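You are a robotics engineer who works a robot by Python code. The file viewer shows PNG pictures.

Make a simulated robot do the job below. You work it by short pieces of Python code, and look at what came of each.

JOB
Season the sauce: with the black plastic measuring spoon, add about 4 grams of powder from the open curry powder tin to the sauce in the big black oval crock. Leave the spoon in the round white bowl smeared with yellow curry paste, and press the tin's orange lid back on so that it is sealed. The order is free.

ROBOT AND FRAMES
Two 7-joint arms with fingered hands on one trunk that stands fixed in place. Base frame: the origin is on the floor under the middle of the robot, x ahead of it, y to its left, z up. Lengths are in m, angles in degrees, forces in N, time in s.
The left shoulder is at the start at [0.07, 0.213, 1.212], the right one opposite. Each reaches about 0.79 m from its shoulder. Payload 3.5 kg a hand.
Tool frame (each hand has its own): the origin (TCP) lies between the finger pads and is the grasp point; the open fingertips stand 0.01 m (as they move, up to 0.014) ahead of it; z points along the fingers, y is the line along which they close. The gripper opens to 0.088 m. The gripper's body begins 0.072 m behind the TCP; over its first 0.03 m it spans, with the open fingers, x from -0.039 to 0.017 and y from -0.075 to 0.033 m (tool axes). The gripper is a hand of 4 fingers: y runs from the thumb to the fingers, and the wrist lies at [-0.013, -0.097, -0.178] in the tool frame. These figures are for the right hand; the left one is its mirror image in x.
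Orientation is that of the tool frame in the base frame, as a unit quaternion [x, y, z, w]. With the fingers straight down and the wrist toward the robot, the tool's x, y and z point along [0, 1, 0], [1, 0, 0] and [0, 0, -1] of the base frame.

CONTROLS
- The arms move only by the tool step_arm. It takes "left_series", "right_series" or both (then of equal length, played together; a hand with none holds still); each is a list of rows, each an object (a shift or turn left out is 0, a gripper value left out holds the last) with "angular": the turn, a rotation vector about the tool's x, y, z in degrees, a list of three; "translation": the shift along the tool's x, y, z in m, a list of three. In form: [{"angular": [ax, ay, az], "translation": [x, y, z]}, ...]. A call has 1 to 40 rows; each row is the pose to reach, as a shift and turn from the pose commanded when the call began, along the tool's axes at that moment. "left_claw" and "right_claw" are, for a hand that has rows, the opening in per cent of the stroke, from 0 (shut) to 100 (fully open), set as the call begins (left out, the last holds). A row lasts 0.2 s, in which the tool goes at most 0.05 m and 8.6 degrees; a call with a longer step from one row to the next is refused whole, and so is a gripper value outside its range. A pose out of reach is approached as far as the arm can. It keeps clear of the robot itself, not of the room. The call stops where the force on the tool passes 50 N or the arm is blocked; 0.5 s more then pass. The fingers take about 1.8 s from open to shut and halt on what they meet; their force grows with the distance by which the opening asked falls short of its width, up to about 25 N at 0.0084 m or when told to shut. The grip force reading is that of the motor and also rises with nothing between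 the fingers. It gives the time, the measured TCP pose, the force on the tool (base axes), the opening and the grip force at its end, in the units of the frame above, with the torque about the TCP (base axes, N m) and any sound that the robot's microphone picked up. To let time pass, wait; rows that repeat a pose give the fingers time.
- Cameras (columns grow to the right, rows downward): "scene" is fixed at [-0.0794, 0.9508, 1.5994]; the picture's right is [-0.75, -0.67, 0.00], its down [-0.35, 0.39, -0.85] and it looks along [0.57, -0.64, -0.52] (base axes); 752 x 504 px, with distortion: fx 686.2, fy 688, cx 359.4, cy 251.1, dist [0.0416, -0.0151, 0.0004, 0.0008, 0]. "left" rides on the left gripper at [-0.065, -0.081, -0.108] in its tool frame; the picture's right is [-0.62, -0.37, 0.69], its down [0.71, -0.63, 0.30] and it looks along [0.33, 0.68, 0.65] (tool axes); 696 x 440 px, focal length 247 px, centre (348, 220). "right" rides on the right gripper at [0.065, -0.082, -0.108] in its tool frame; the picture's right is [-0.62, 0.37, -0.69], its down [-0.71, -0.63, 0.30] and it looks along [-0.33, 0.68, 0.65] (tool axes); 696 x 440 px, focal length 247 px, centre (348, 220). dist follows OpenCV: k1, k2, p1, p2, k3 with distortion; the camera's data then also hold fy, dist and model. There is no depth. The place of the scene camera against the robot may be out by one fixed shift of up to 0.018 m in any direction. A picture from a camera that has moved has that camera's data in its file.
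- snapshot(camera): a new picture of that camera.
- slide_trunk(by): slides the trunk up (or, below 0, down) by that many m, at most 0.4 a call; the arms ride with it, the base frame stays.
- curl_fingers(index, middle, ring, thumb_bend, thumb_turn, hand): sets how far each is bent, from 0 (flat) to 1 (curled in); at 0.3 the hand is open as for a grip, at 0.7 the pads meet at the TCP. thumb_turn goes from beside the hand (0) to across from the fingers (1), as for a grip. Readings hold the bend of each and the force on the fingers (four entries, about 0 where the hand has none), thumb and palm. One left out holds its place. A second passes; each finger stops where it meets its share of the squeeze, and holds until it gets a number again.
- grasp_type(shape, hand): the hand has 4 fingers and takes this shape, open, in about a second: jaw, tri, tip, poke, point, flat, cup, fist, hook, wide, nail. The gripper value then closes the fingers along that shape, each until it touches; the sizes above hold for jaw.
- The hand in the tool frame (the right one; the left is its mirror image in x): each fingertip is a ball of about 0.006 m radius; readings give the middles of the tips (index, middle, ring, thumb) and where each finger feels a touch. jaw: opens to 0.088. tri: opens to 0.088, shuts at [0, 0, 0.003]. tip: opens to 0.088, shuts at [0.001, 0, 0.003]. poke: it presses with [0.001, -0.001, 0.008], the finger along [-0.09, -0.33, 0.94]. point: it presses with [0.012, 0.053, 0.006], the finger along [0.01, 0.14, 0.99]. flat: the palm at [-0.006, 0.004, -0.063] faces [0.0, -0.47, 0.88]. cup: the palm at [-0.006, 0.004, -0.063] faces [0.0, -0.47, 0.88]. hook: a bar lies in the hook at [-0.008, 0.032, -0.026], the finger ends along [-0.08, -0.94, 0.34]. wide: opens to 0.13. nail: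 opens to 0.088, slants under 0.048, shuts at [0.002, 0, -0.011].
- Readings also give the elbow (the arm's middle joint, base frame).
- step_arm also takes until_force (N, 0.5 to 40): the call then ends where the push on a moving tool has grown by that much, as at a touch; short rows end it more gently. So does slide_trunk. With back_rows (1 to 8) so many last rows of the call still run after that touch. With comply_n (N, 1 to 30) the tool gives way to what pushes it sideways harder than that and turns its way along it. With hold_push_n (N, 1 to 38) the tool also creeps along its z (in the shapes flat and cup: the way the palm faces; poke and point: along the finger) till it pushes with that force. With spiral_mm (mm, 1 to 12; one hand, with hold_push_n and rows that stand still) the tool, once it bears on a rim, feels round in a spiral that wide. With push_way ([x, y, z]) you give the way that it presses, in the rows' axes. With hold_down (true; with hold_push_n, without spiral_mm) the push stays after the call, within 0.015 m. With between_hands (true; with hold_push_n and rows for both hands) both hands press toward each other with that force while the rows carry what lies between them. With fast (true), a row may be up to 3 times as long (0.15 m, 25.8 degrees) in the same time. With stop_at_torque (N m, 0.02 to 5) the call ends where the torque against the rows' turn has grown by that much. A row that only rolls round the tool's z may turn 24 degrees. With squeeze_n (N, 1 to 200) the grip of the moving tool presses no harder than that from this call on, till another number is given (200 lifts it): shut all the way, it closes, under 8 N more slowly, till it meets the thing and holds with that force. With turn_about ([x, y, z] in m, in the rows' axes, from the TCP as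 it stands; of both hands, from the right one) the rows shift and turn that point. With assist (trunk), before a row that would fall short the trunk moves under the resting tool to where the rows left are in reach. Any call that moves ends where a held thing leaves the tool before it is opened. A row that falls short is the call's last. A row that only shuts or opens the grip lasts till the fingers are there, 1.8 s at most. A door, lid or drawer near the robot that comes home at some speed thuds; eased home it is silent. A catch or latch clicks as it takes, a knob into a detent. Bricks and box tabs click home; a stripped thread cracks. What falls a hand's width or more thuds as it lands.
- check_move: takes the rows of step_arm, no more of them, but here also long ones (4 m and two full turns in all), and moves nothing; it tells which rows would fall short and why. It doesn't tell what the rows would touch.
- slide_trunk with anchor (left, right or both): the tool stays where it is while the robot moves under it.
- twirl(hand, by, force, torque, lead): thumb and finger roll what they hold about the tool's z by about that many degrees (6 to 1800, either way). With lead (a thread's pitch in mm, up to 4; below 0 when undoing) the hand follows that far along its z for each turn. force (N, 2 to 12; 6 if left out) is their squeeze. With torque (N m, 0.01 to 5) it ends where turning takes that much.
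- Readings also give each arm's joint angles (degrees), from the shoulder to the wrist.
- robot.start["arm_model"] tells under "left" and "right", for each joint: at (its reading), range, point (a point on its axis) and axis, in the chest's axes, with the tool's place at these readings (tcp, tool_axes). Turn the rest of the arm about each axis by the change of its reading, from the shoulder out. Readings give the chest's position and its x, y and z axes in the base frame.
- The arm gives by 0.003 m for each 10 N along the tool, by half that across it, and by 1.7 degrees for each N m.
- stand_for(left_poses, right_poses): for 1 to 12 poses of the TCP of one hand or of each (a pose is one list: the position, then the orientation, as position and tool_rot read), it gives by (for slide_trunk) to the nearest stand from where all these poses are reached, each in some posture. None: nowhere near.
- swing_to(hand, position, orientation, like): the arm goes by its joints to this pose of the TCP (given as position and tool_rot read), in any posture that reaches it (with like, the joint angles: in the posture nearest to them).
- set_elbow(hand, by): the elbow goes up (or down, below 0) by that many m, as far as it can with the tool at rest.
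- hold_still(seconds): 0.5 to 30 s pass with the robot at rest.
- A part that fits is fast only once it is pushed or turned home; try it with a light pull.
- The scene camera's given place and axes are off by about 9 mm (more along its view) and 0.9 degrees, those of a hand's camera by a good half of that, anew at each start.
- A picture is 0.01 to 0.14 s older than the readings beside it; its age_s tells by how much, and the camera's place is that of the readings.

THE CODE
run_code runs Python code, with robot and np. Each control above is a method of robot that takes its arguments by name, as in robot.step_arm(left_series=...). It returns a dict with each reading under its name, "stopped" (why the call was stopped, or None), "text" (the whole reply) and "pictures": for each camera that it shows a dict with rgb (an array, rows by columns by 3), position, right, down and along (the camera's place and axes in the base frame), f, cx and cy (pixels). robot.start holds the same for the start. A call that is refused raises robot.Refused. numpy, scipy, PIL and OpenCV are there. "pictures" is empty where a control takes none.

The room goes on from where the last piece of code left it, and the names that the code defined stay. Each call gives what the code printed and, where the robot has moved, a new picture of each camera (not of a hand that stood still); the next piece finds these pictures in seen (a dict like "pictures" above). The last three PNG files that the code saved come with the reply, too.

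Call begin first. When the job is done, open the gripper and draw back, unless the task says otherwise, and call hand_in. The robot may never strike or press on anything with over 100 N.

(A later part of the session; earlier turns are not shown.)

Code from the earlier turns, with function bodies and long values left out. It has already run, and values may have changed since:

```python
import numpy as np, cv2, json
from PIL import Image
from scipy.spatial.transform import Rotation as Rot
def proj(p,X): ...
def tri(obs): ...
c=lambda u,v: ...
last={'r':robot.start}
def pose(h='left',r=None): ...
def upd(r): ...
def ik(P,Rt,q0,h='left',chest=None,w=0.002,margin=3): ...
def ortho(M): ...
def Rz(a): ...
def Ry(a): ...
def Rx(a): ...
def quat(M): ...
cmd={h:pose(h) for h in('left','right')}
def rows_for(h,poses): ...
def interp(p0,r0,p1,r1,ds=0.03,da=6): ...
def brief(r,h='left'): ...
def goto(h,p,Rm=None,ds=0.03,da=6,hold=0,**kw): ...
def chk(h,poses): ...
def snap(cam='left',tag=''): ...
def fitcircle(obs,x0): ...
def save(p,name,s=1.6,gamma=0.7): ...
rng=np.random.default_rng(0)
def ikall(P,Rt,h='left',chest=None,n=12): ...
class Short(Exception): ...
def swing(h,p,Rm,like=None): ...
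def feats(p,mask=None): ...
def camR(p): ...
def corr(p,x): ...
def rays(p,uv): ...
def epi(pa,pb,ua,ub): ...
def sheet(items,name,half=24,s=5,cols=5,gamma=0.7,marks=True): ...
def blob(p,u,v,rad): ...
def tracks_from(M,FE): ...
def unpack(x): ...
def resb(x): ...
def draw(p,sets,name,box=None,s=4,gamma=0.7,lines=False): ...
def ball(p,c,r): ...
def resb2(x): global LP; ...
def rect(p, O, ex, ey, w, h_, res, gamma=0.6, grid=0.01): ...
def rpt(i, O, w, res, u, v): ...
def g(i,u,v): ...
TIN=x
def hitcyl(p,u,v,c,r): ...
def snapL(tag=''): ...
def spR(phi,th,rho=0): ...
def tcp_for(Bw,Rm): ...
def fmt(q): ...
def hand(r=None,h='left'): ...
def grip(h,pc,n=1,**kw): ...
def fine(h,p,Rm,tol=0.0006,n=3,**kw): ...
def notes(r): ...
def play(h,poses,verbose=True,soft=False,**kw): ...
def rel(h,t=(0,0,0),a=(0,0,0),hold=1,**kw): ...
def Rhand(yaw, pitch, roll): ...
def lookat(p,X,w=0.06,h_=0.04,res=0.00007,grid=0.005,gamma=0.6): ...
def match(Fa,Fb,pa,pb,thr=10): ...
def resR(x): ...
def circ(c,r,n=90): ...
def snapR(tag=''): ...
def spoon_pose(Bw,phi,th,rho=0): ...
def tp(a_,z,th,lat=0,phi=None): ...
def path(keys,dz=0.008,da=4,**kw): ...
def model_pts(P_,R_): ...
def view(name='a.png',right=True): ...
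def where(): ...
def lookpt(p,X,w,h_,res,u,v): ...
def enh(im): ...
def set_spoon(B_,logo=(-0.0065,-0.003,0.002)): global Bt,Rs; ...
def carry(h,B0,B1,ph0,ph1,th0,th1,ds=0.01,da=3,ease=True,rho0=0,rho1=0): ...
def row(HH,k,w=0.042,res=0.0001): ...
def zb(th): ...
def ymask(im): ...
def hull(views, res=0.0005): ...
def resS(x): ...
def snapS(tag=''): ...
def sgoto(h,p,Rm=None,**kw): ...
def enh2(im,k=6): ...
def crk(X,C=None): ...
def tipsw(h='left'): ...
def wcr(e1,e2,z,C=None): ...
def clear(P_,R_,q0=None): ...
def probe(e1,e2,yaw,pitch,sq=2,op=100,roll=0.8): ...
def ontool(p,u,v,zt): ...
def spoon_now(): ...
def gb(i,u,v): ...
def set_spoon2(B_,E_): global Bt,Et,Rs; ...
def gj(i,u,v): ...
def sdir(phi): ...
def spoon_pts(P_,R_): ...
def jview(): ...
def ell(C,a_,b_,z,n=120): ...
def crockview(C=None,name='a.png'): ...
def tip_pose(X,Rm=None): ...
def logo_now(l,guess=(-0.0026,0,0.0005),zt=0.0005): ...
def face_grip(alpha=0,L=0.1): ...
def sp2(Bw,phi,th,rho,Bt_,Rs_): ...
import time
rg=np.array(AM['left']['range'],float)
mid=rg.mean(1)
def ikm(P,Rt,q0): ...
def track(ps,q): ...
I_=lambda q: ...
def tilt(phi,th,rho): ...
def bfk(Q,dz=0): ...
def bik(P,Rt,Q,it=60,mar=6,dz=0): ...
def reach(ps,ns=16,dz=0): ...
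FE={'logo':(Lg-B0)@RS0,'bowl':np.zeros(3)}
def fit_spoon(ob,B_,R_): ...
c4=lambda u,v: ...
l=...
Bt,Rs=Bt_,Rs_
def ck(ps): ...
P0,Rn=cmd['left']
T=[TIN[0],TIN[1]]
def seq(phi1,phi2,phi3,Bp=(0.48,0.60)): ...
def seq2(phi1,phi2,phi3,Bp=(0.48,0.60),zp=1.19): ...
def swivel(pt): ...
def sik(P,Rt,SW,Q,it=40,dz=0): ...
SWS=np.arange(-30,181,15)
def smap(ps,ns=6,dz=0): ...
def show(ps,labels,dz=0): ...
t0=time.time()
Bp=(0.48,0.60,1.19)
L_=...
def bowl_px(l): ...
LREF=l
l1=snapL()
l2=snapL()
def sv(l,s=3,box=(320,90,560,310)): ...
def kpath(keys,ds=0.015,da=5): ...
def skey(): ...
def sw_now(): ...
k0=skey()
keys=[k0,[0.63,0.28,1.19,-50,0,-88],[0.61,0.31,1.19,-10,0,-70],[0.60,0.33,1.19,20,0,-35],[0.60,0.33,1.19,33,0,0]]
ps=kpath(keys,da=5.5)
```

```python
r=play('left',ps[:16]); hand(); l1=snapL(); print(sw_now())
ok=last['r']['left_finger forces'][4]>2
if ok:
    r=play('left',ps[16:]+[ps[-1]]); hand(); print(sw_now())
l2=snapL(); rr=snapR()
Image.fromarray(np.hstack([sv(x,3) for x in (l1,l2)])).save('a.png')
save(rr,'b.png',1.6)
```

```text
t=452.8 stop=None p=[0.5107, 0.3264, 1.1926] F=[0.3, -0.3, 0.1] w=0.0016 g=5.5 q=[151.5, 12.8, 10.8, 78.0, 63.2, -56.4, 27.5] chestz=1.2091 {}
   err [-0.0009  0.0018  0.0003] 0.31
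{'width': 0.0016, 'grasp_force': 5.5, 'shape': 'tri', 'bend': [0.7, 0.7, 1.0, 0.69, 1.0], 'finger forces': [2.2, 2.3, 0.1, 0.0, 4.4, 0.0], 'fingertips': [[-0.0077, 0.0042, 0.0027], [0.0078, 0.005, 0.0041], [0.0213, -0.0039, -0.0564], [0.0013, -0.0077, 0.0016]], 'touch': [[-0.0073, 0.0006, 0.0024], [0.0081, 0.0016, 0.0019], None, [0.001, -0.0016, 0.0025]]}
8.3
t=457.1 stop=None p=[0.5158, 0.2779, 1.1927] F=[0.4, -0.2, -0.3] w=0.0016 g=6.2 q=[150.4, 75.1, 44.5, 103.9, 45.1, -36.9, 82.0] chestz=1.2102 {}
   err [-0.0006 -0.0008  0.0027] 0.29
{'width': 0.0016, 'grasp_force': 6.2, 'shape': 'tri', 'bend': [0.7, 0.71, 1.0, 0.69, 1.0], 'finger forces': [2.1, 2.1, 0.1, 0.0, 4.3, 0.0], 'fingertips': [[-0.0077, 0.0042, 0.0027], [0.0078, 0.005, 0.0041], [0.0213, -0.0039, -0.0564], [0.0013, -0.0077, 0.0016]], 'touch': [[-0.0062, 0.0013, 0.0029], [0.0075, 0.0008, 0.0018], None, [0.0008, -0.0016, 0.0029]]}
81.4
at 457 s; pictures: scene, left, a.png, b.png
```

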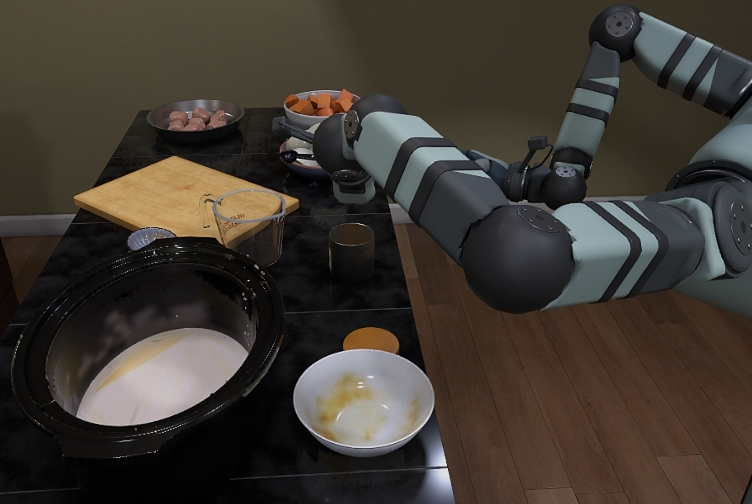

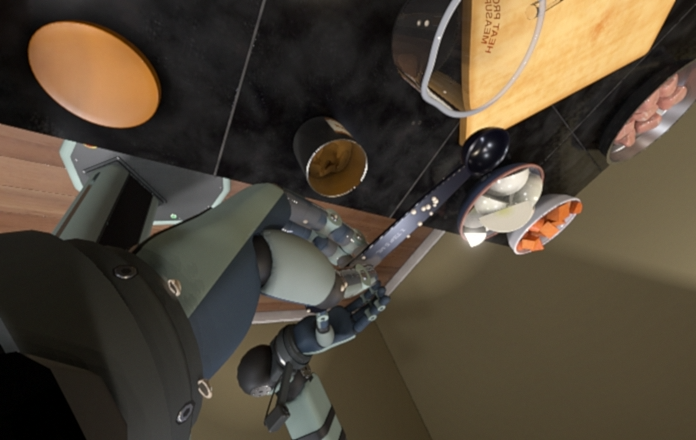

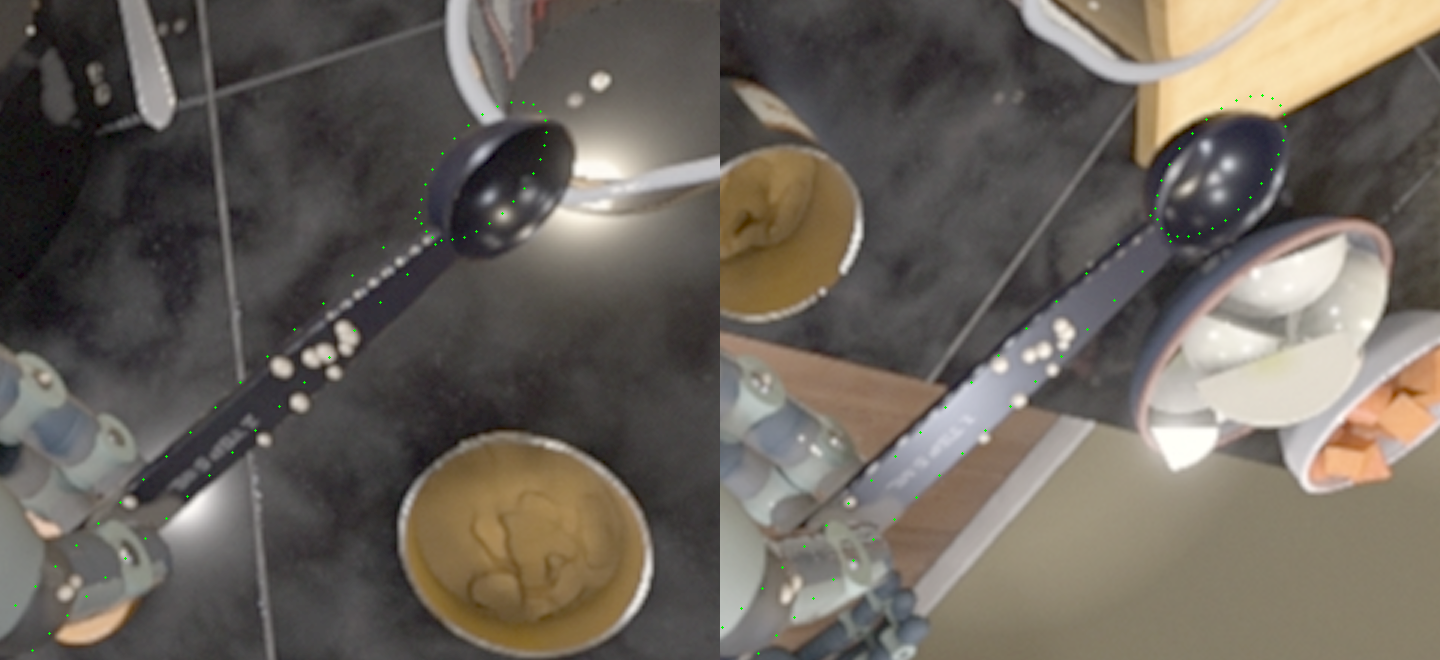

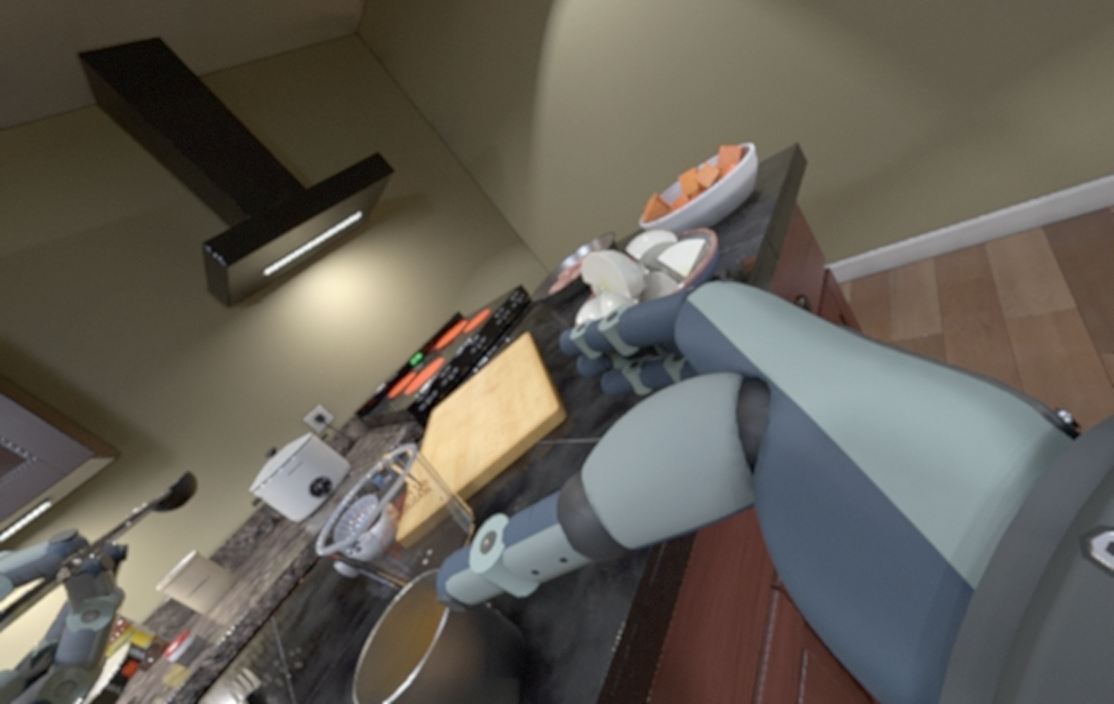

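```python
l=l2
Bw=spoon_now()[0]
Image.fromarray(lookat(rr,Bw-0.04*sdir(33) if len(sdir(33))==3 else Bw,w=0.16,h_=0.07,res=0.00013,grid=0.01)).save('a.png')
draw(l,[],'b.png',(340,100,540,290),5,gamma=0.5)
print(sdir(33))
L_=[(ph,z,th) for ph in (30,) for z,th in((1.16,0),(1.1,45),(1.003,58),(1.03,27),(1.07,0))]
SWS=np.arange(-30,106,15)
show([sp2([*T,z],ph,th,0,Bt,Rs) for ph,z,th in L_],L_,dz=0.055)
Bp=(0.48,0.60,1.19)
L_=[(ph,0,0) for ph in (60,70,80,90)]+[(70,0,-20),(60,0,-20),(60,0,-40),(45,0,-40),(45,0,-60),(30,0,-60),(30,0,-80),(15,0,-100),(0,0,-120)]
show([sp2(Bp,*a_,Bt,Rs) for a_ in L_],L_,dz=0.055);
```

```text
[0.8387 0.5446 0.    ]
                     -30     -15       0      15      30      45      60      75      90     105
(30, 1.16, 0)     -15j5-    0j5-   17j5-   16j1-    9j1-    4j1-    1j1-    7j1-   19j4-  -23j3-
(30, 1.1, 45)     -40j5-  -29j5-  -17j5-   -2j5-   11j7-   25j7-   28j1-   44j4-   22j5-    0j5-
(30, 1.003, 58)   -43j6-  -30j6-  -31j5-  -21j5-   -6j5-    5j7-   37j7-   37j5-    0j5-  -18j5-
(30, 1.03, 27)    -22j5-   -8j5-    6j5-   25j5-   35j1-   32j1-   34j4-   35j4-   15j3-  -13j3-
(30, 1.07, 0)     -14j5+    1j5-   17j5-   22j4-   21j4-   21j4-   21j4-   21j4-   -4j3-  -27j3-
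                     -30     -15       0      15      30      45      60      75      90     105
(60, 0, 0)        -22j5-  -10j5-    4j5-    4j1-  -11j1-  -27j1-   22j3-  -56j1-  -26j1-    5j5-
(70, 0, 0)        -14j5+    0j5-   15j1-    1j1-   10j2-  -28j1-  -45j1-  -56j1-   31j5-   14j5-
(80, 0, 0)         -5j5+    9j5+   13j1-    0j1-  -12j1-  -26j1-  -43j1-  -58j1-  -26j1-   15j1-
(90, 0, 0)          5j5+   19j5+   12j1+    1j1+  -10j1-  -23j1-  -38j1-  -59j1+   29j4+   17j5+
(70, 0, -20)        0j5-   16j5-   11j1-    0j1-  -11j1-  -21j1-  -29j1-  -37j1-  -47j1-  -28j1-
(60, 0, -20)       -8j5-    6j5-   13j1-    0j1-  -11j1-  -21j1-  -30j1-  -36j1-  -42j1-  -25j3-
(60, 0, -40)        3j5-   23j1-   11j1-    2j1-   -3j1-   -3j1-   -1j5-  -15j5-  -26j5-  -36j5+
(45, 0, -40)       -7j5-   12j5-   13j1-    2j1-   -1j1-    0j1-  -10j5-  -22j5-  -31j6-  -42j5+
(45, 0, -60)       22j5-   21j1-   13j1-   11j1-   -1j5-  -16j5-  -27j5-  -36j5+  -48j5+       x
(30, 0, -60)       22j5-   21j1-   12j1-   10j1-    0j5-  -14j5-  -25j5-  -35j5+       x  -64j6-
(30, 0, -80)       25j2-   21j1-   17j1-    6j5-   -9j5-  -21j5-  -31j5+  -41j5+  -53j5+  -46j6+
(15, 0, -100)      21j2-   21j1-   17j1-    7j5-   -6j5-  -19j5+  -31j5+  -43j5+  -55j5+  -68j5+
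(0, 0, -120)       21j2+   22j1+   18j1+    5j5+   -7j5+  -21j5+  -21j6+  -48j5+  -63j5+   -9j1+
at 457 s; pictures: a.png, b.png
```

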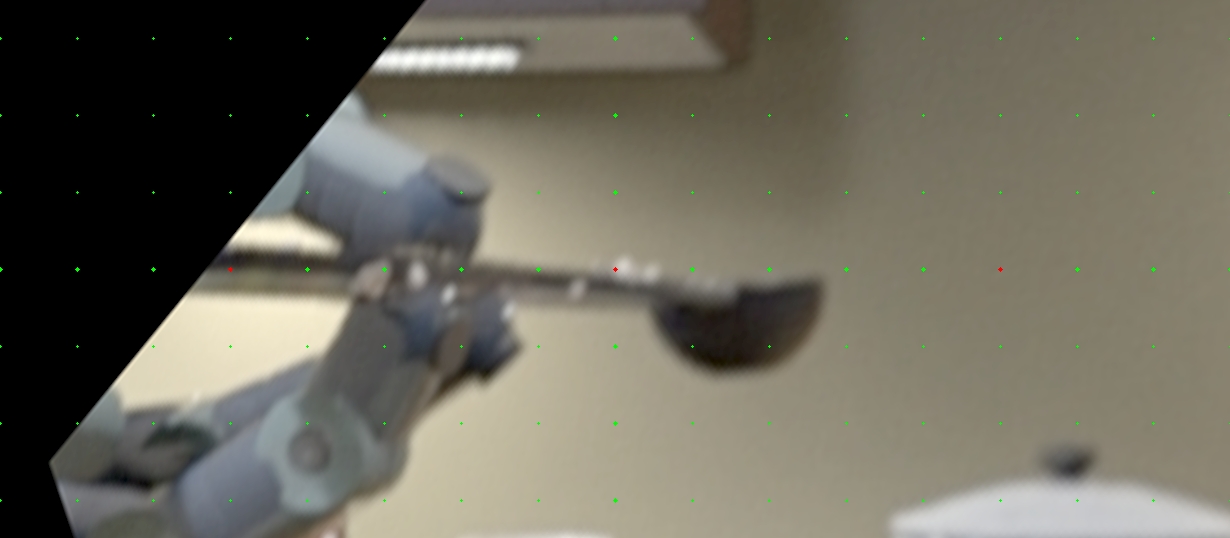

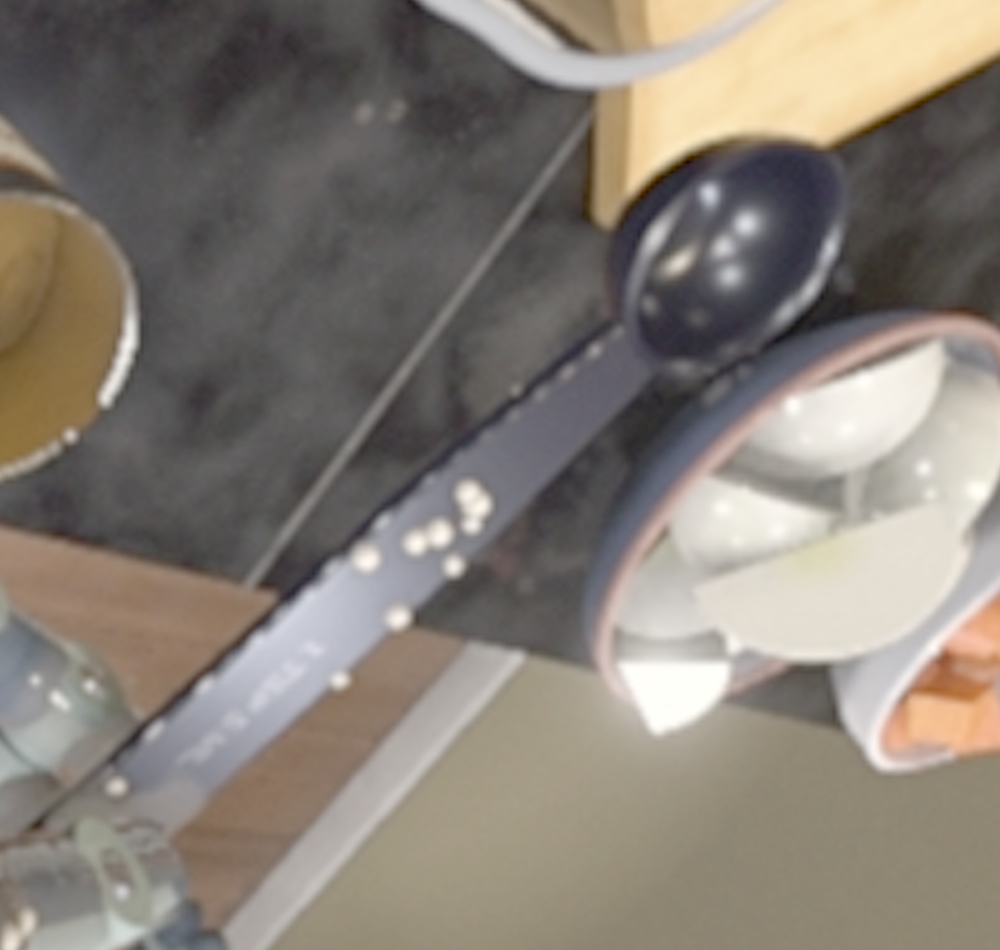

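```python
c5=lambda u,v:(u/5+340,v/5+100)
Bw,Rw0=spoon_now()[0],pose()[1]@Rs
Xl=Bw-0.04*sdir(33)
ob=[(l,'A',*c5(366,557)),(l,'B',*c5(399,617)),(l,'D',*c5(117,786)),(l,'bowl',*c5(733,258)),(l,'E',*c5(454,566))]
p_,u,v=lookpt(rr,Xl,0.16,0.07,0.00013,738,285); ob.append((rr,'bowl',u,v))
Bw2,Rw,res=fit_spoon(ob,Bw,Rw0); P,R=l['tcp']
print(Bw2,res.round(1)); print('in tool B',R.T@(Bw2-P),'logo',R.T@(Bw2+Rw@FE['logo']-P),'normal',-R.T@Rw[:,2])
print(tri([(l,*c5(733,258)),(rr,u,v)]), R.T@(tri([(l,*c5(733,258)),(rr,u,v)])[0]-P))
r=upd(robot.slide_trunk(by=0.05)); brief(r); cmd['left']=pose('left'); cmd['right']=pose('right')
k0=skey(); print(np.round(k0,3))
ps=kpath([k0,[0.59,0.32,1.15,30,0,0]]); r=play('left',ps+[ps[-1]]); print(sw_now(), r['left_elbow']); hand()
```

```text
[0.6015 0.3244 1.1917] [-0.3 -0.5 -0.3  0.2  0.4  0.3  0.2  0.1 -0.1 -0.1 -0.1 -0.3]
in tool B [-0.0971  0.001   0.0089] logo [-0.0016 -0.0012 -0.0022] normal [-0.0426 -0.9828 -0.1799]
(array([0.6014, 0.3245, 1.1916]), array([0.0001, 0.0001])) [-0.0971  0.0011  0.0088]
t=458.3 stop=None p=[0.5172, 0.2794, 1.241] F=[-0.2, -0.2, -0.1] w=0.0021 g=6.2 q=[150.4, 75.0, 44.4, 103.7, 45.1, -37.1, 81.9] chestz=1.2585 {}
[ 0.601  0.33   1.241 32.794  0.1    0.056]
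t=460.4 stop=None p=[0.5036, 0.2731, 1.1515] F=[-0.4, 0.1, -0.1] w=0.0019 g=5.6 q=[142.2, 79.8, 38.6, 108.3, 37.1, -31.7, 74.4] chestz=1.2586 {}
   err [-0.0002 -0.      0.0015] 0.31
77.8 [0.1316, 0.499, 1.2978]
{'width': 0.0019, 'grasp_force': 5.6, 'shape': 'tri', 'bend': [0.71, 0.7, 1.0, 0.69, 1.0], 'finger forces': [2.5, 2.4, 0.1, 0.0, 4.7, 0.0], 'fingertips': [[-0.0067, 0.0041, 0.0034], [0.0078, 0.005, 0.0041], [0.0213, -0.0039, -0.0564], [0.0028, -0.0067, 0.0016]], 'touch': [[-0.0074, 0.0008, 0.0027], [0.0081, 0.0012, 0.0012], None, [0.0016, -0.0025, 0.0015]]}
at 460 s; pictures: scene, right, left
```

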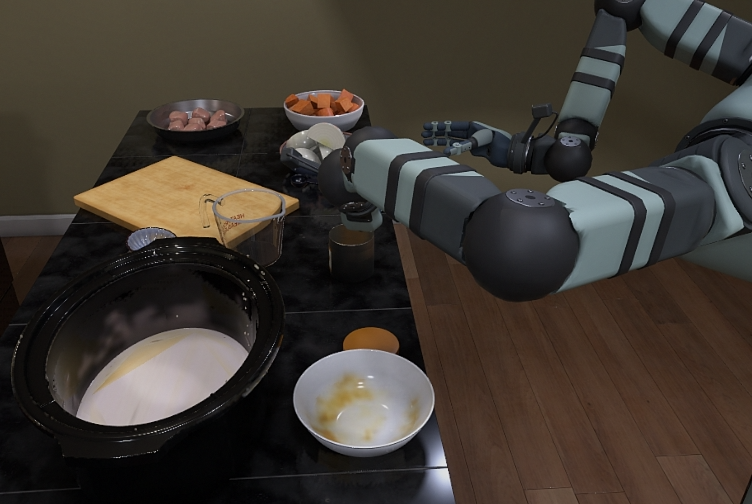

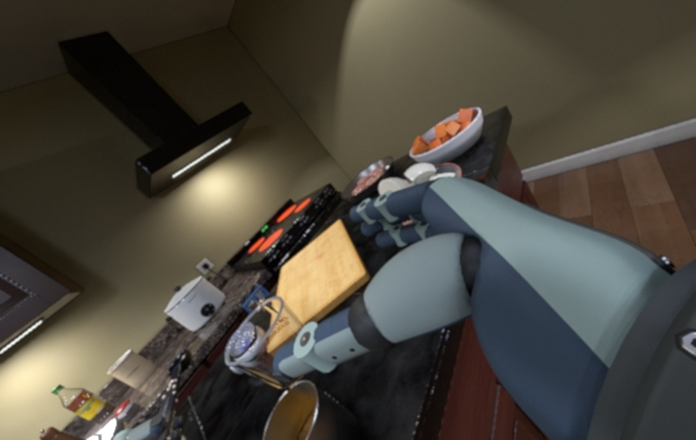

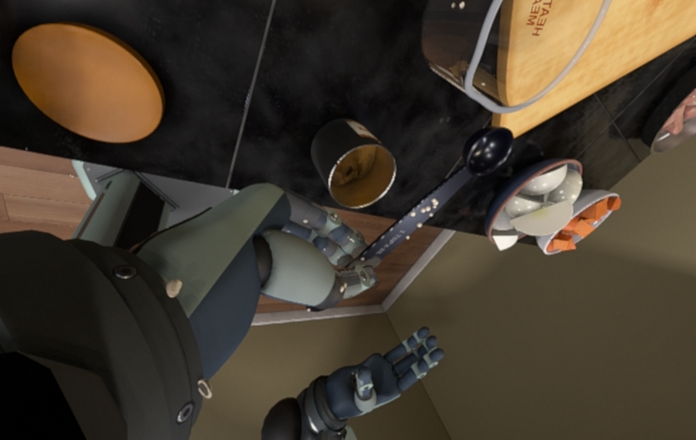

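```python
def set_face(B_,logo,roll=5.5):
    global Bt,Rs
    Bt=np.array(B_,float);xs=np.array(logo)-Bt;xs/=np.linalg.norm(xs)
    zs=np.array([0,np.cos(np.radians(roll)),np.sin(np.radians(roll))]);zs-=xs*(xs@zs);zs/=np.linalg.norm(zs);Rs=np.array([xs,np.cross(zs,xs),zs]).T
set_face([-0.0971,0.001,0.0089],[-0.0016,-0.001,-0.0015])
print(np.round(skey(),3))
r=upd(robot.set_elbow(hand='left',by=0.25)); brief(r); print(notes(r), sw_now(), r['left_elbow']); hand()
print(pose()[0]-cmd['left'][0]); l=snapL()
Image.fromarray(sv(l)).save('a.png')
```

```text
[ 0.592  0.316  1.149 24.785  1.193  5.47 ]
t=462.4 stop=None p=[0.5033, 0.2727, 1.1515] F=[0.4, -0.2, 0.1] w=0.0021 g=5.8 q=[153.6, 38.6, -22.2, 108.2, -38.1, -31.6, 103.1] chestz=1.2595 {}
['left hand out of reach, approached as far as the arm can: row 1'] 27.0 [0.1936, 0.4066, 1.4479]
{'width': 0.0021, 'grasp_force': 5.8, 'shape': 'tri', 'bend': [0.71, 0.71, 1.0, 0.69, 1.0], 'finger forces': [2.4, 2.1, 0.1, 0.1, 4.4, 0.0], 'fingertips': [[-0.0067, 0.0041, 0.0034], [0.0078, 0.005, 0.0041], [0.0213, -0.0039, -0.0564], [0.0014, -0.0066, 0.0025]], 'touch': [[-0.0068, 0.0013, 0.0022], [0.0076, 0.0015, 0.0024], None, [0.0008, -0.0017, 0.0025]]}
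[-0.0005 -0.0004  0.0015]
at 462 s; pictures: scene, left, a.png
```

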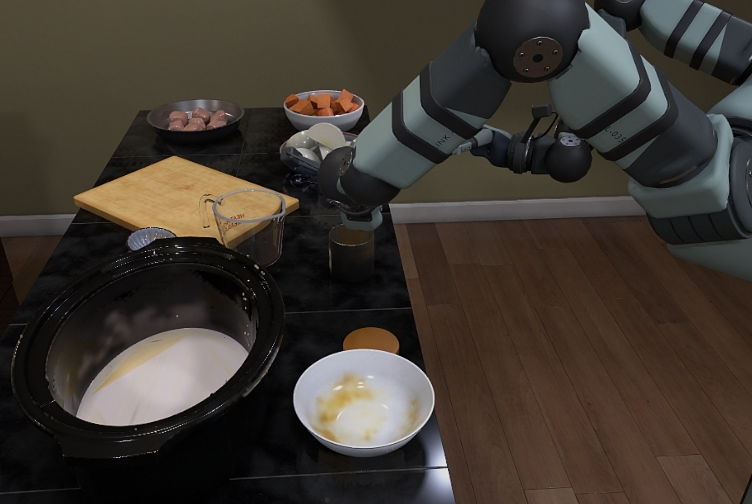

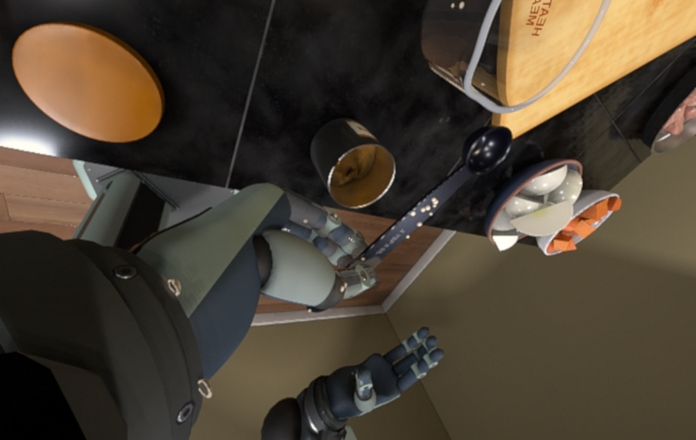

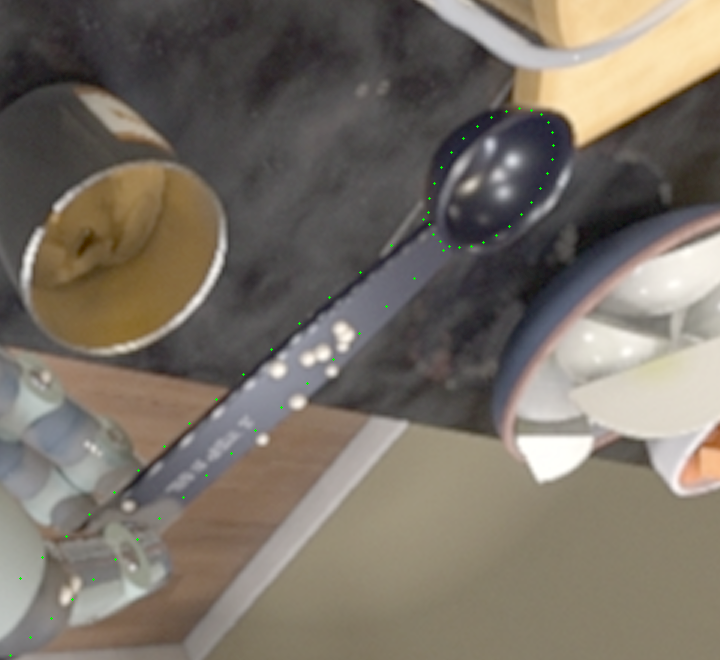

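```python
def pourkeys(k0,ph2=70,Bp=(0.48,0.60),zp=1.19):
    return [k0,[0.55,0.36,zp,40,0,0],[0.51,0.48,zp,55,0,0],[*Bp,zp,ph2,0,0],[*Bp,zp,ph2-8,0,-20],[*Bp,zp,ph2-20,0,-45],[*Bp,zp,ph2-35,0,-70],[*Bp,zp,ph2-55,0,-100],[*Bp,zp,ph2-70,0,-125]]
k0=skey()
for ph2 in (65,75):
    print(ph2,ck(kpath(pourkeys(k0,ph2),ds=0.03,da=8)))
r=upd(robot.set_elbow(hand='left',by=0.03)); brief(r); print(notes(r), sw_now(), r['left_elbow'])
for ph2 in (65,75):
    print(ph2,ck(kpath(pourkeys(k0,ph2),ds=0.03,da=8)))
```

```text
65 every row is in reach
75 every row is in reach
t=463.3 stop=None p=[0.5026, 0.2742, 1.1523] F=[0.1, -0.1, -1.2] w=0.0021 g=6.3 q=[151.1, 34.9, -25.5, 107.6, -45.3, -30.1, 105.5] chestz=1.2597 {}
['left hand out of reach, approached as far as the arm can: row 1'] 21.9 [0.206, 0.3935, 1.4537]
65 every row is in reach
75 every row is in reach
at 463 s; pictures: scene, left
```

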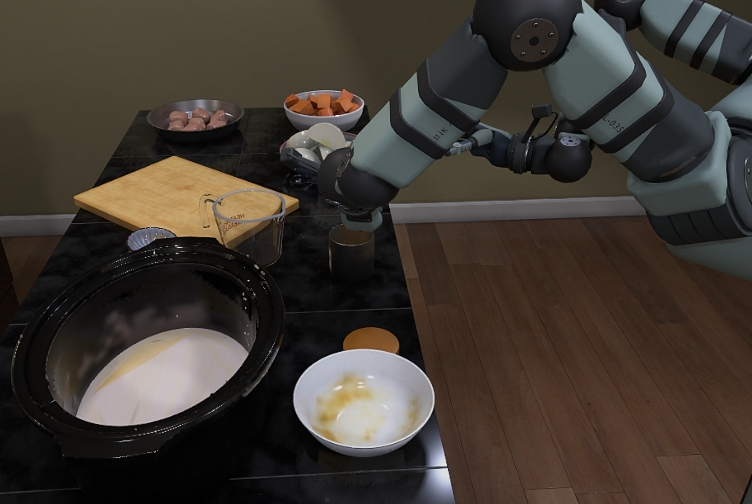

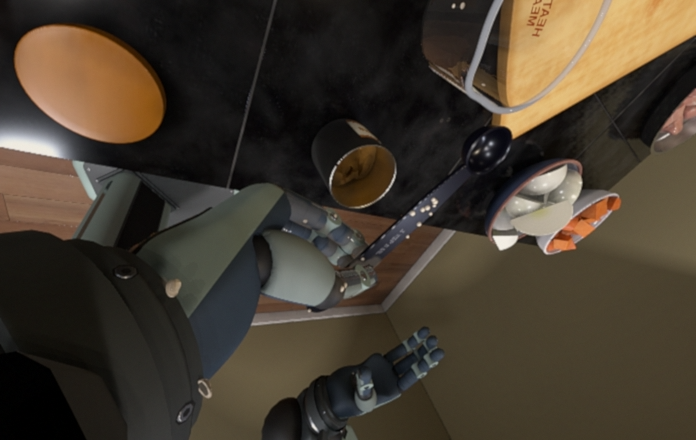

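```python
l=snapL()
def tinview(p_,z=1.003,res=0.00016,w=0.1):
    im=rect(p_,[TIN[0],TIN[1],z],[1,0,0],[0,1,0],w,w,res,grid=0.01,gamma=0.6)
    n=im.shape[0];cv2.circle(im,(n//2,n//2),int(0.0345/res),(0,0,255),1);return im
print(l1['position'],l['position'],TIN)
Image.fromarray(np.hstack([tinview(l1),tinview(l)])).save('a.png')
Image.fromarray(np.hstack([tinview(l1,1.049),tinview(l,1.049)])).save('b.png')
```

```text
[0.5736 0.286  1.3376] [0.4991 0.4111 1.2393] [0.5463 0.2532 1.0489 0.0354]
at 463 s; pictures: a.png, b.png
```

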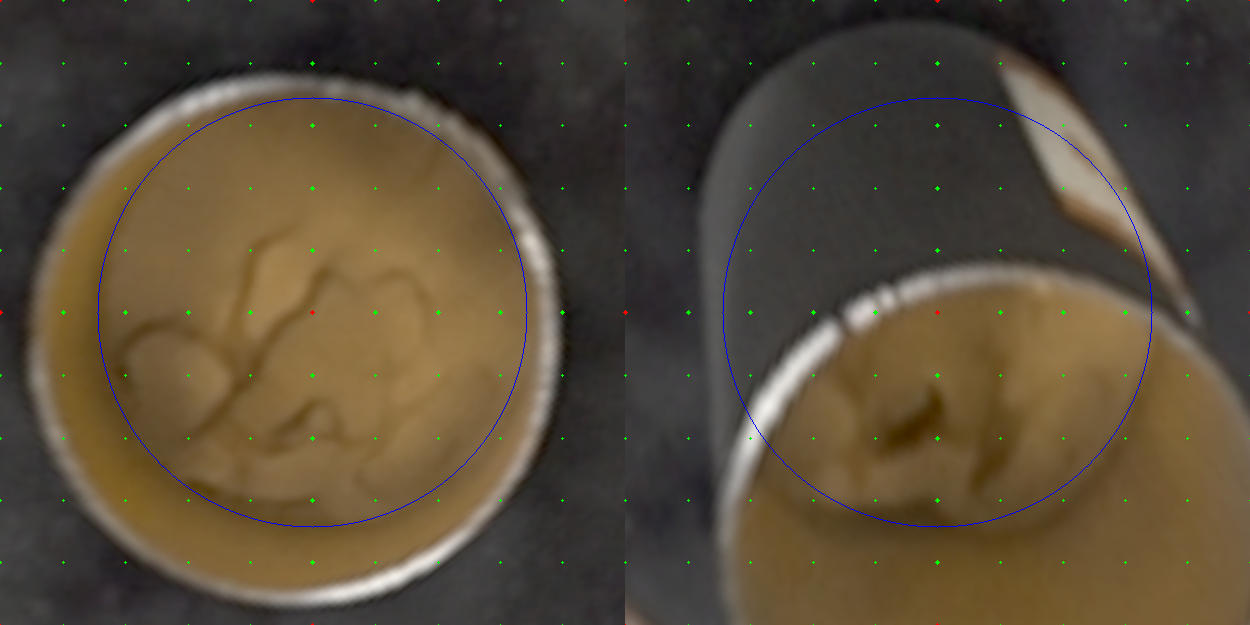

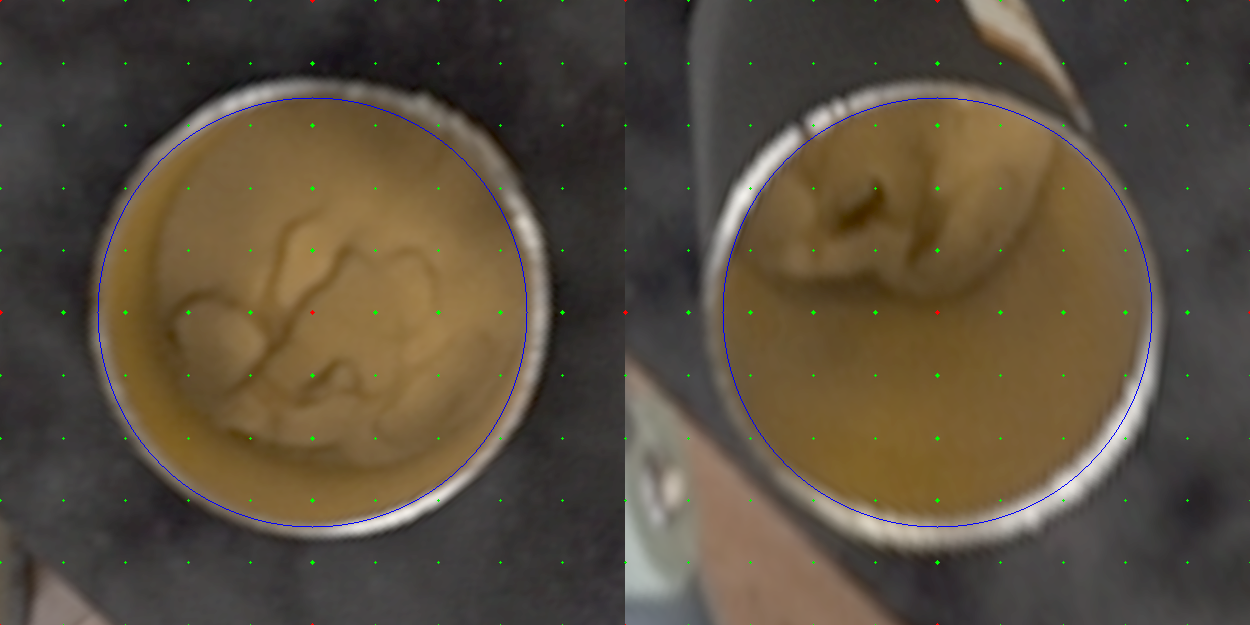

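```python
cmd['right']=pose('right')
RO2=Rhand(72,0,0); camoff=np.array([0.065,-0.082,-0.108])
PO2=np.array([0.485,0.035,1.145])-RO2@camoff; print(PO2)
print(robot.check_move(right_series=rows_for('right',[(PO2,RO2)]))['text'][:200])
goto('right',PO2,RO2,ds=0.03,da=6,hold=0)
TIN[0]=0.547
PHI=35
k0=skey(); ps=kpath([k0,[TIN[0],TIN[1],1.14,PHI,0,0]]); r=play('left',ps+[ps[-1]]); print(sw_now()); hand()
def two(name='a.png'):
    l=snapL(); rr=snapR(); Bw=spoon_now()[0]
    a=draw(l,[(proj(l,spoon_pts(*l['tcp'])),(0,255,0))],None,(420,90,560,210),5,gamma=0.55)
    b=lookat(rr,Bw,w=0.06,h_=0.06,res=0.0001,grid=0.005)
    Image.fromarray(np.hstack([a,b[:600]])).save(name); return l,rr,Bw
l,rr,Bw=two(); LE,RE=l,rr
draw(l,[],'b.png',(340,100,540,290),5,gamma=0.5);
```

```text
[0.5964 0.1124 1.08  ]
every row is in reach
right fingertips at the last pose, as now bent (base frame): [[0.644, 0.1, 1.085], [0.645, 0.1, 1.071], [0.644, 0.097, 1.057], [0.549, 0.129, 1.08]]
t=464.9 stop=None p=[0.5973, 0.1106, 1.081] F=[0.5, -1.4, -0.2] w=0.0879 g=0.0 q=[98.2, -0.8, 26.2, 84.8, -46.9, 51.7, 20.9] chestz=1.2598 {}
   err [ 0.0009 -0.0018  0.001 ] 0.24
t=466.9 stop=None p=[0.4645, 0.195, 1.1398] F=[-1.0, 0.6, 0.0] w=0.0021 g=6.3 q=[157.3, 20.3, -22.7, 132.9, -37.9, -4.0, 107.8] chestz=1.259 {}
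   err [-0.0035 -0.001   0.001 ] 0.1
14.2
{'width': 0.0021, 'grasp_force': 6.3, 'shape': 'tri', 'bend': [0.71, 0.71, 1.0, 0.69, 1.0], 'finger forces': [2.5, 2.2, 0.0, 0.1, 4.4, 0.0], 'fingertips': [[-0.0067, 0.0041, 0.0034], [0.0078, 0.005, 0.0041], [0.0213, -0.0039, -0.0564], [0.0014, -0.0066, 0.0025]], 'touch': [[-0.0072, 0.0003, 0.0026], [0.0081, 0.0012, 0.0016], None, [0.0011, -0.0023, 0.0015]]}
at 467 s; pictures: scene, right, left, a.png, b.png
```

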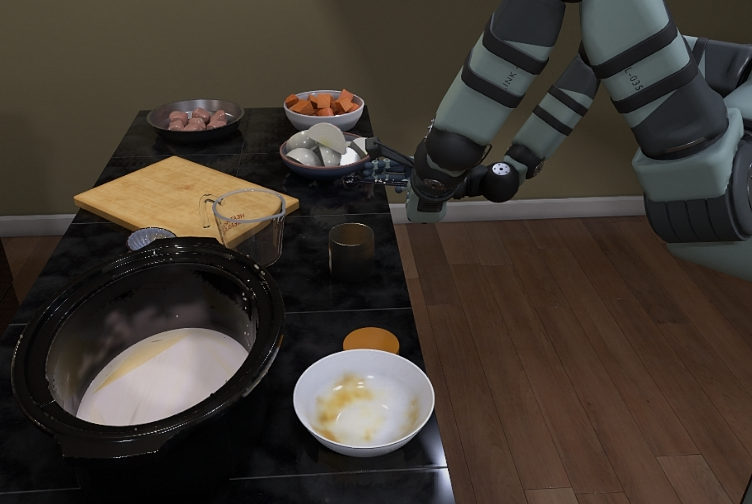

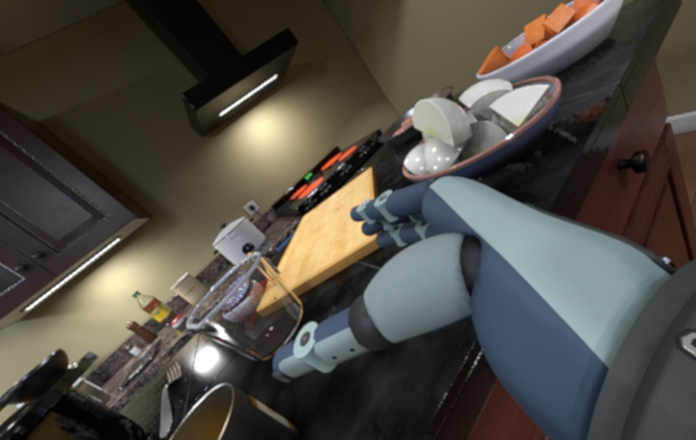

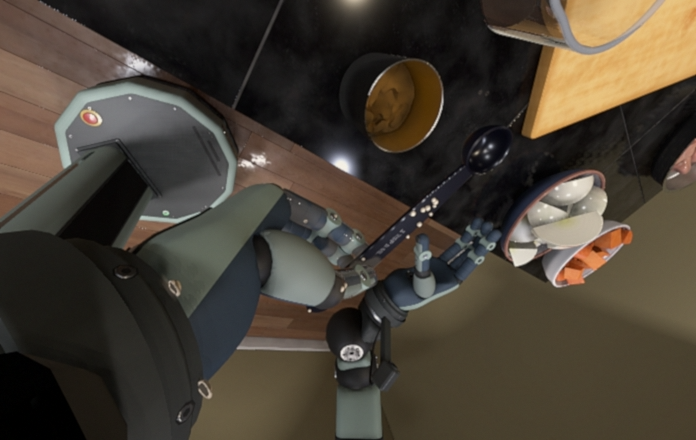

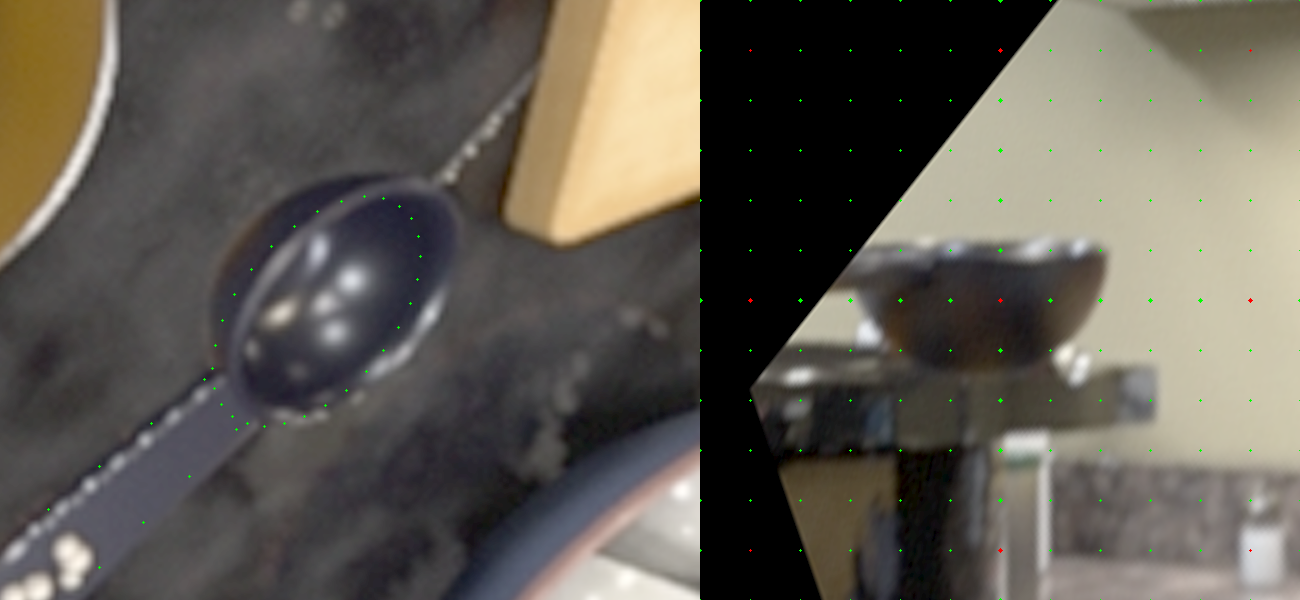

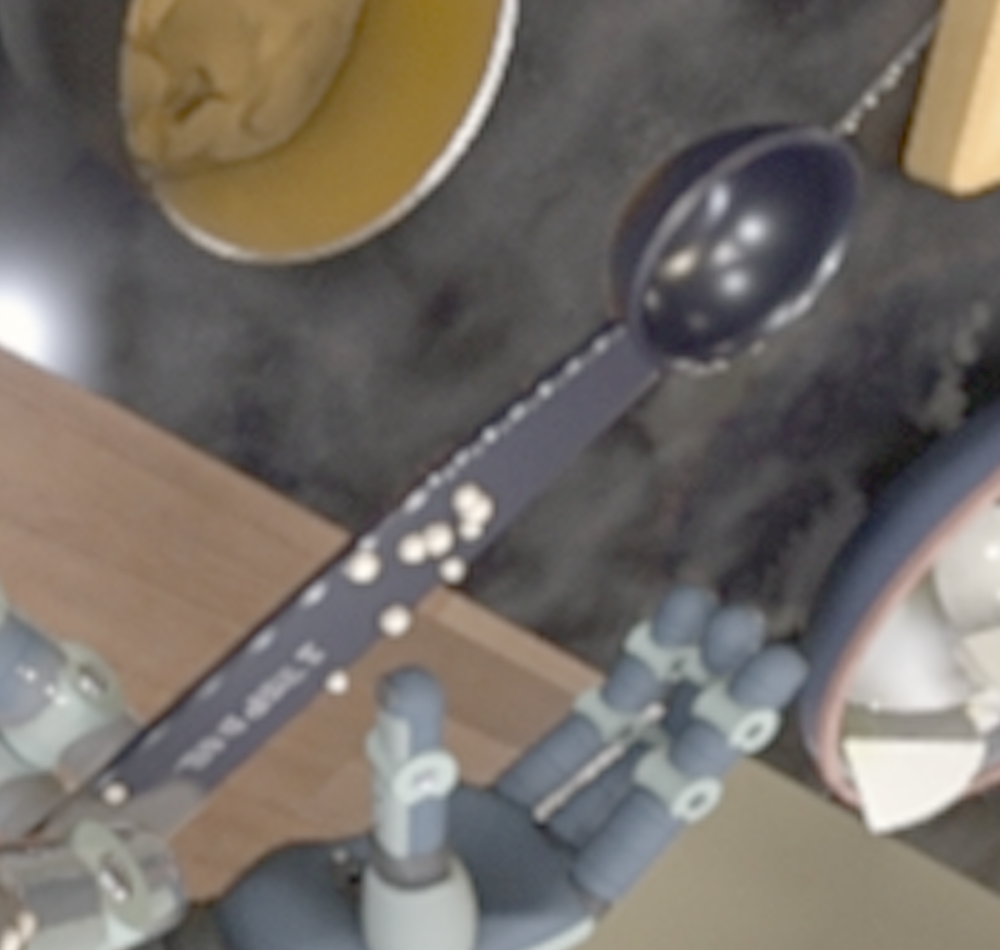

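```python
Bw,Rw0=spoon_now()[0],pose()[1]@Rs
ob=[(l,'A',*c5(362,566)),(l,'B',*c5(395,621)),(l,'D',*c5(115,792)),(l,'bowl',*c5(744,248)),(l,'E',*c5(453,570))]
p_,u,v=lookpt(rr,Bw,0.06,0.06,0.0001,281,250); ob.append((rr,'bowl',u,v))
P,R=l['tcp']
for o_ in (ob[:5],ob):
    Bw2,Rw,res=fit_spoon(o_,Bw,Rw0)
    print(Bw2,res.round(1)); print('in tool B',R.T@(Bw2-P),'logo',R.T@(Bw2+Rw@FE['logo']-P),'normal',-R.T@Rw[:,2])
# ellipse-based centre: match model rim to the picture
set_face(R.T@(Bw2-P),R.T@(Bw2+Rw@FE['logo']-P),roll=4)
a=draw(l,[(proj(l,spoon_pts(*l['tcp'])),(0,255,0))],'a.png',(340,100,540,290),5,gamma=0.55)
print(np.round(skey(),3))
```

```text
[0.5405 0.2574 1.1472] [-0.5 -0.5  0.1  0.   0.4  0.5  0.3  0.4 -0.2 -0.3]
in tool B [-0.0985 -0.0045  0.0024] logo [-0.0024 -0.0021 -0.0021] normal [ 0.0186 -0.9906 -0.1353]
[0.5421 0.2559 1.1458] [ 0.4 -1.1  0.2 -0.1  0.2  0.4  0.2  1.3  0.1 -0.5 -0.   0.9]
in tool B [-0.0986 -0.0033  0.0048] logo [-0.0028 -0.003  -0.0036] normal [-0.007  -0.9925 -0.1221]
[ 0.546  0.257  1.145 36.106 -1.511 -1.46 ]
at 467 s; pictures: a.png
```

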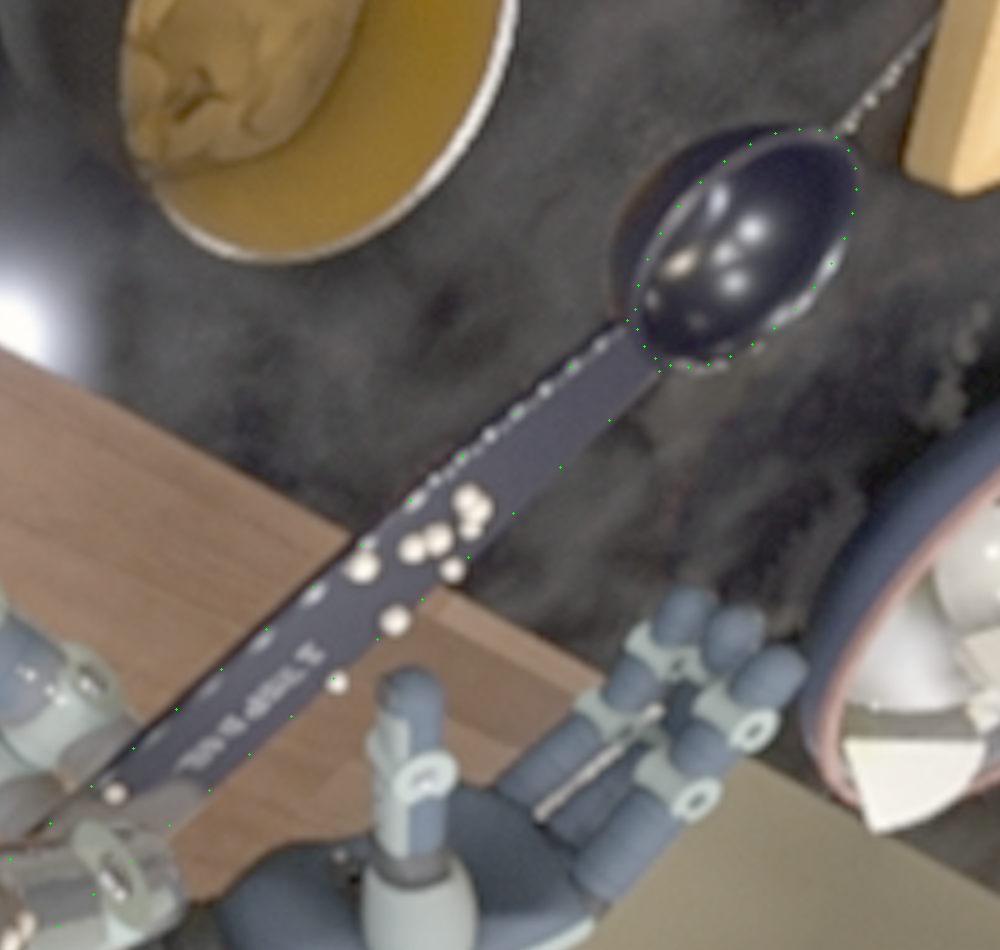

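```python
set_face([-0.098,-0.002,0.0056],[-0.0024,-0.002,-0.002],roll=4.5)
K1=[(0,1.14,0),(0.0,1.115,30),(-0.001,1.085,60)]
K2=[(-0.001,1.085,60),(-0.001,1.006,60),(0.010,1.0055,54),(0.020,1.0055,47),(0.020,1.013,40),(0.018,1.022,33),(0.017,1.032,25),(0.016,1.042,15),(0.012,1.06,2),(0.004,1.075,0)]
print(ck(path(K1,dz=0.03,da=8)+path(K2,dz=0.03,da=8)))
r=upd(robot.set_elbow(hand='left',by=-0.10)); brief(r); print(notes(r), sw_now(), r['left_elbow'])
txt=ck(path(K1,dz=0.03,da=8)+path(K2,dz=0.03,da=8)); print(txt)
if txt.startswith('every'):
    ps=path(K1,dz=0.01,da=5); r=play('left',ps+[ps[-1]]); print(sw_now()); where(); hand()
    l=snapL(); rr=snapR(); tr=circ(TIN[:3],TIN[3]); mp=spoon_pts(*l['tcp'])
    a=draw(l,[(proj(l,mp),(0,255,0)),(proj(l,tr),(255,0,0))],None,(400,20,660,260),3,gamma=0.55)
    Bw=spoon_now()[0]
    b=lookat(rr,Bw,w=0.072,h_=0.072,res=0.0001,grid=0.005)
    Image.fromarray(np.hstack([a[:719],b[:719]])).save('a.png')
```

```text
every row is in reach
t=468.6 stop=None p=[0.465, 0.1947, 1.1397] F=[-0.2, 0.3, -0.6] w=0.0019 g=6.4 q=[164.7, 59.9, 5.6, 133.3, 13.9, -5.1, 100.3] chestz=1.261 {}
[] 56.9 [0.1378, 0.4663, 1.4012]
every row is in reach
t=471.6 stop=None p=[0.5048, 0.2204, 1.1699] F=[0.5, 0.5, -0.4] w=0.0008 g=6.0 q=[131.4, 62.6, 32.2, 93.6, -0.9, -66.8, 146.6] chestz=1.261 {}
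   err [-0.0008 -0.0014  0.001 ] 0.19
63.9
bowl a,lat,z -0.0022 -0.0007 1.0861 pitch 59.9 roll 0.0
{'width': 0.0008, 'grasp_force': 6.0, 'shape': 'tri', 'bend': [0.7, 0.71, 1.0, 0.69, 1.0], 'finger forces': [2.4, 2.4, 0.0, 0.0, 4.7, 0.0], 'fingertips': [[-0.0075, 0.0054, 0.0027], [0.0078, 0.005, 0.0041], [0.0213, -0.0039, -0.0564], [0.0008, -0.0065, 0.0017]], 'touch': [[-0.0072, 0.0017, 0.0026], [0.0078, 0.0012, 0.002], None, [0.0017, -0.0022, 0.003]]}
at 472 s; pictures: scene, left, a.png
```

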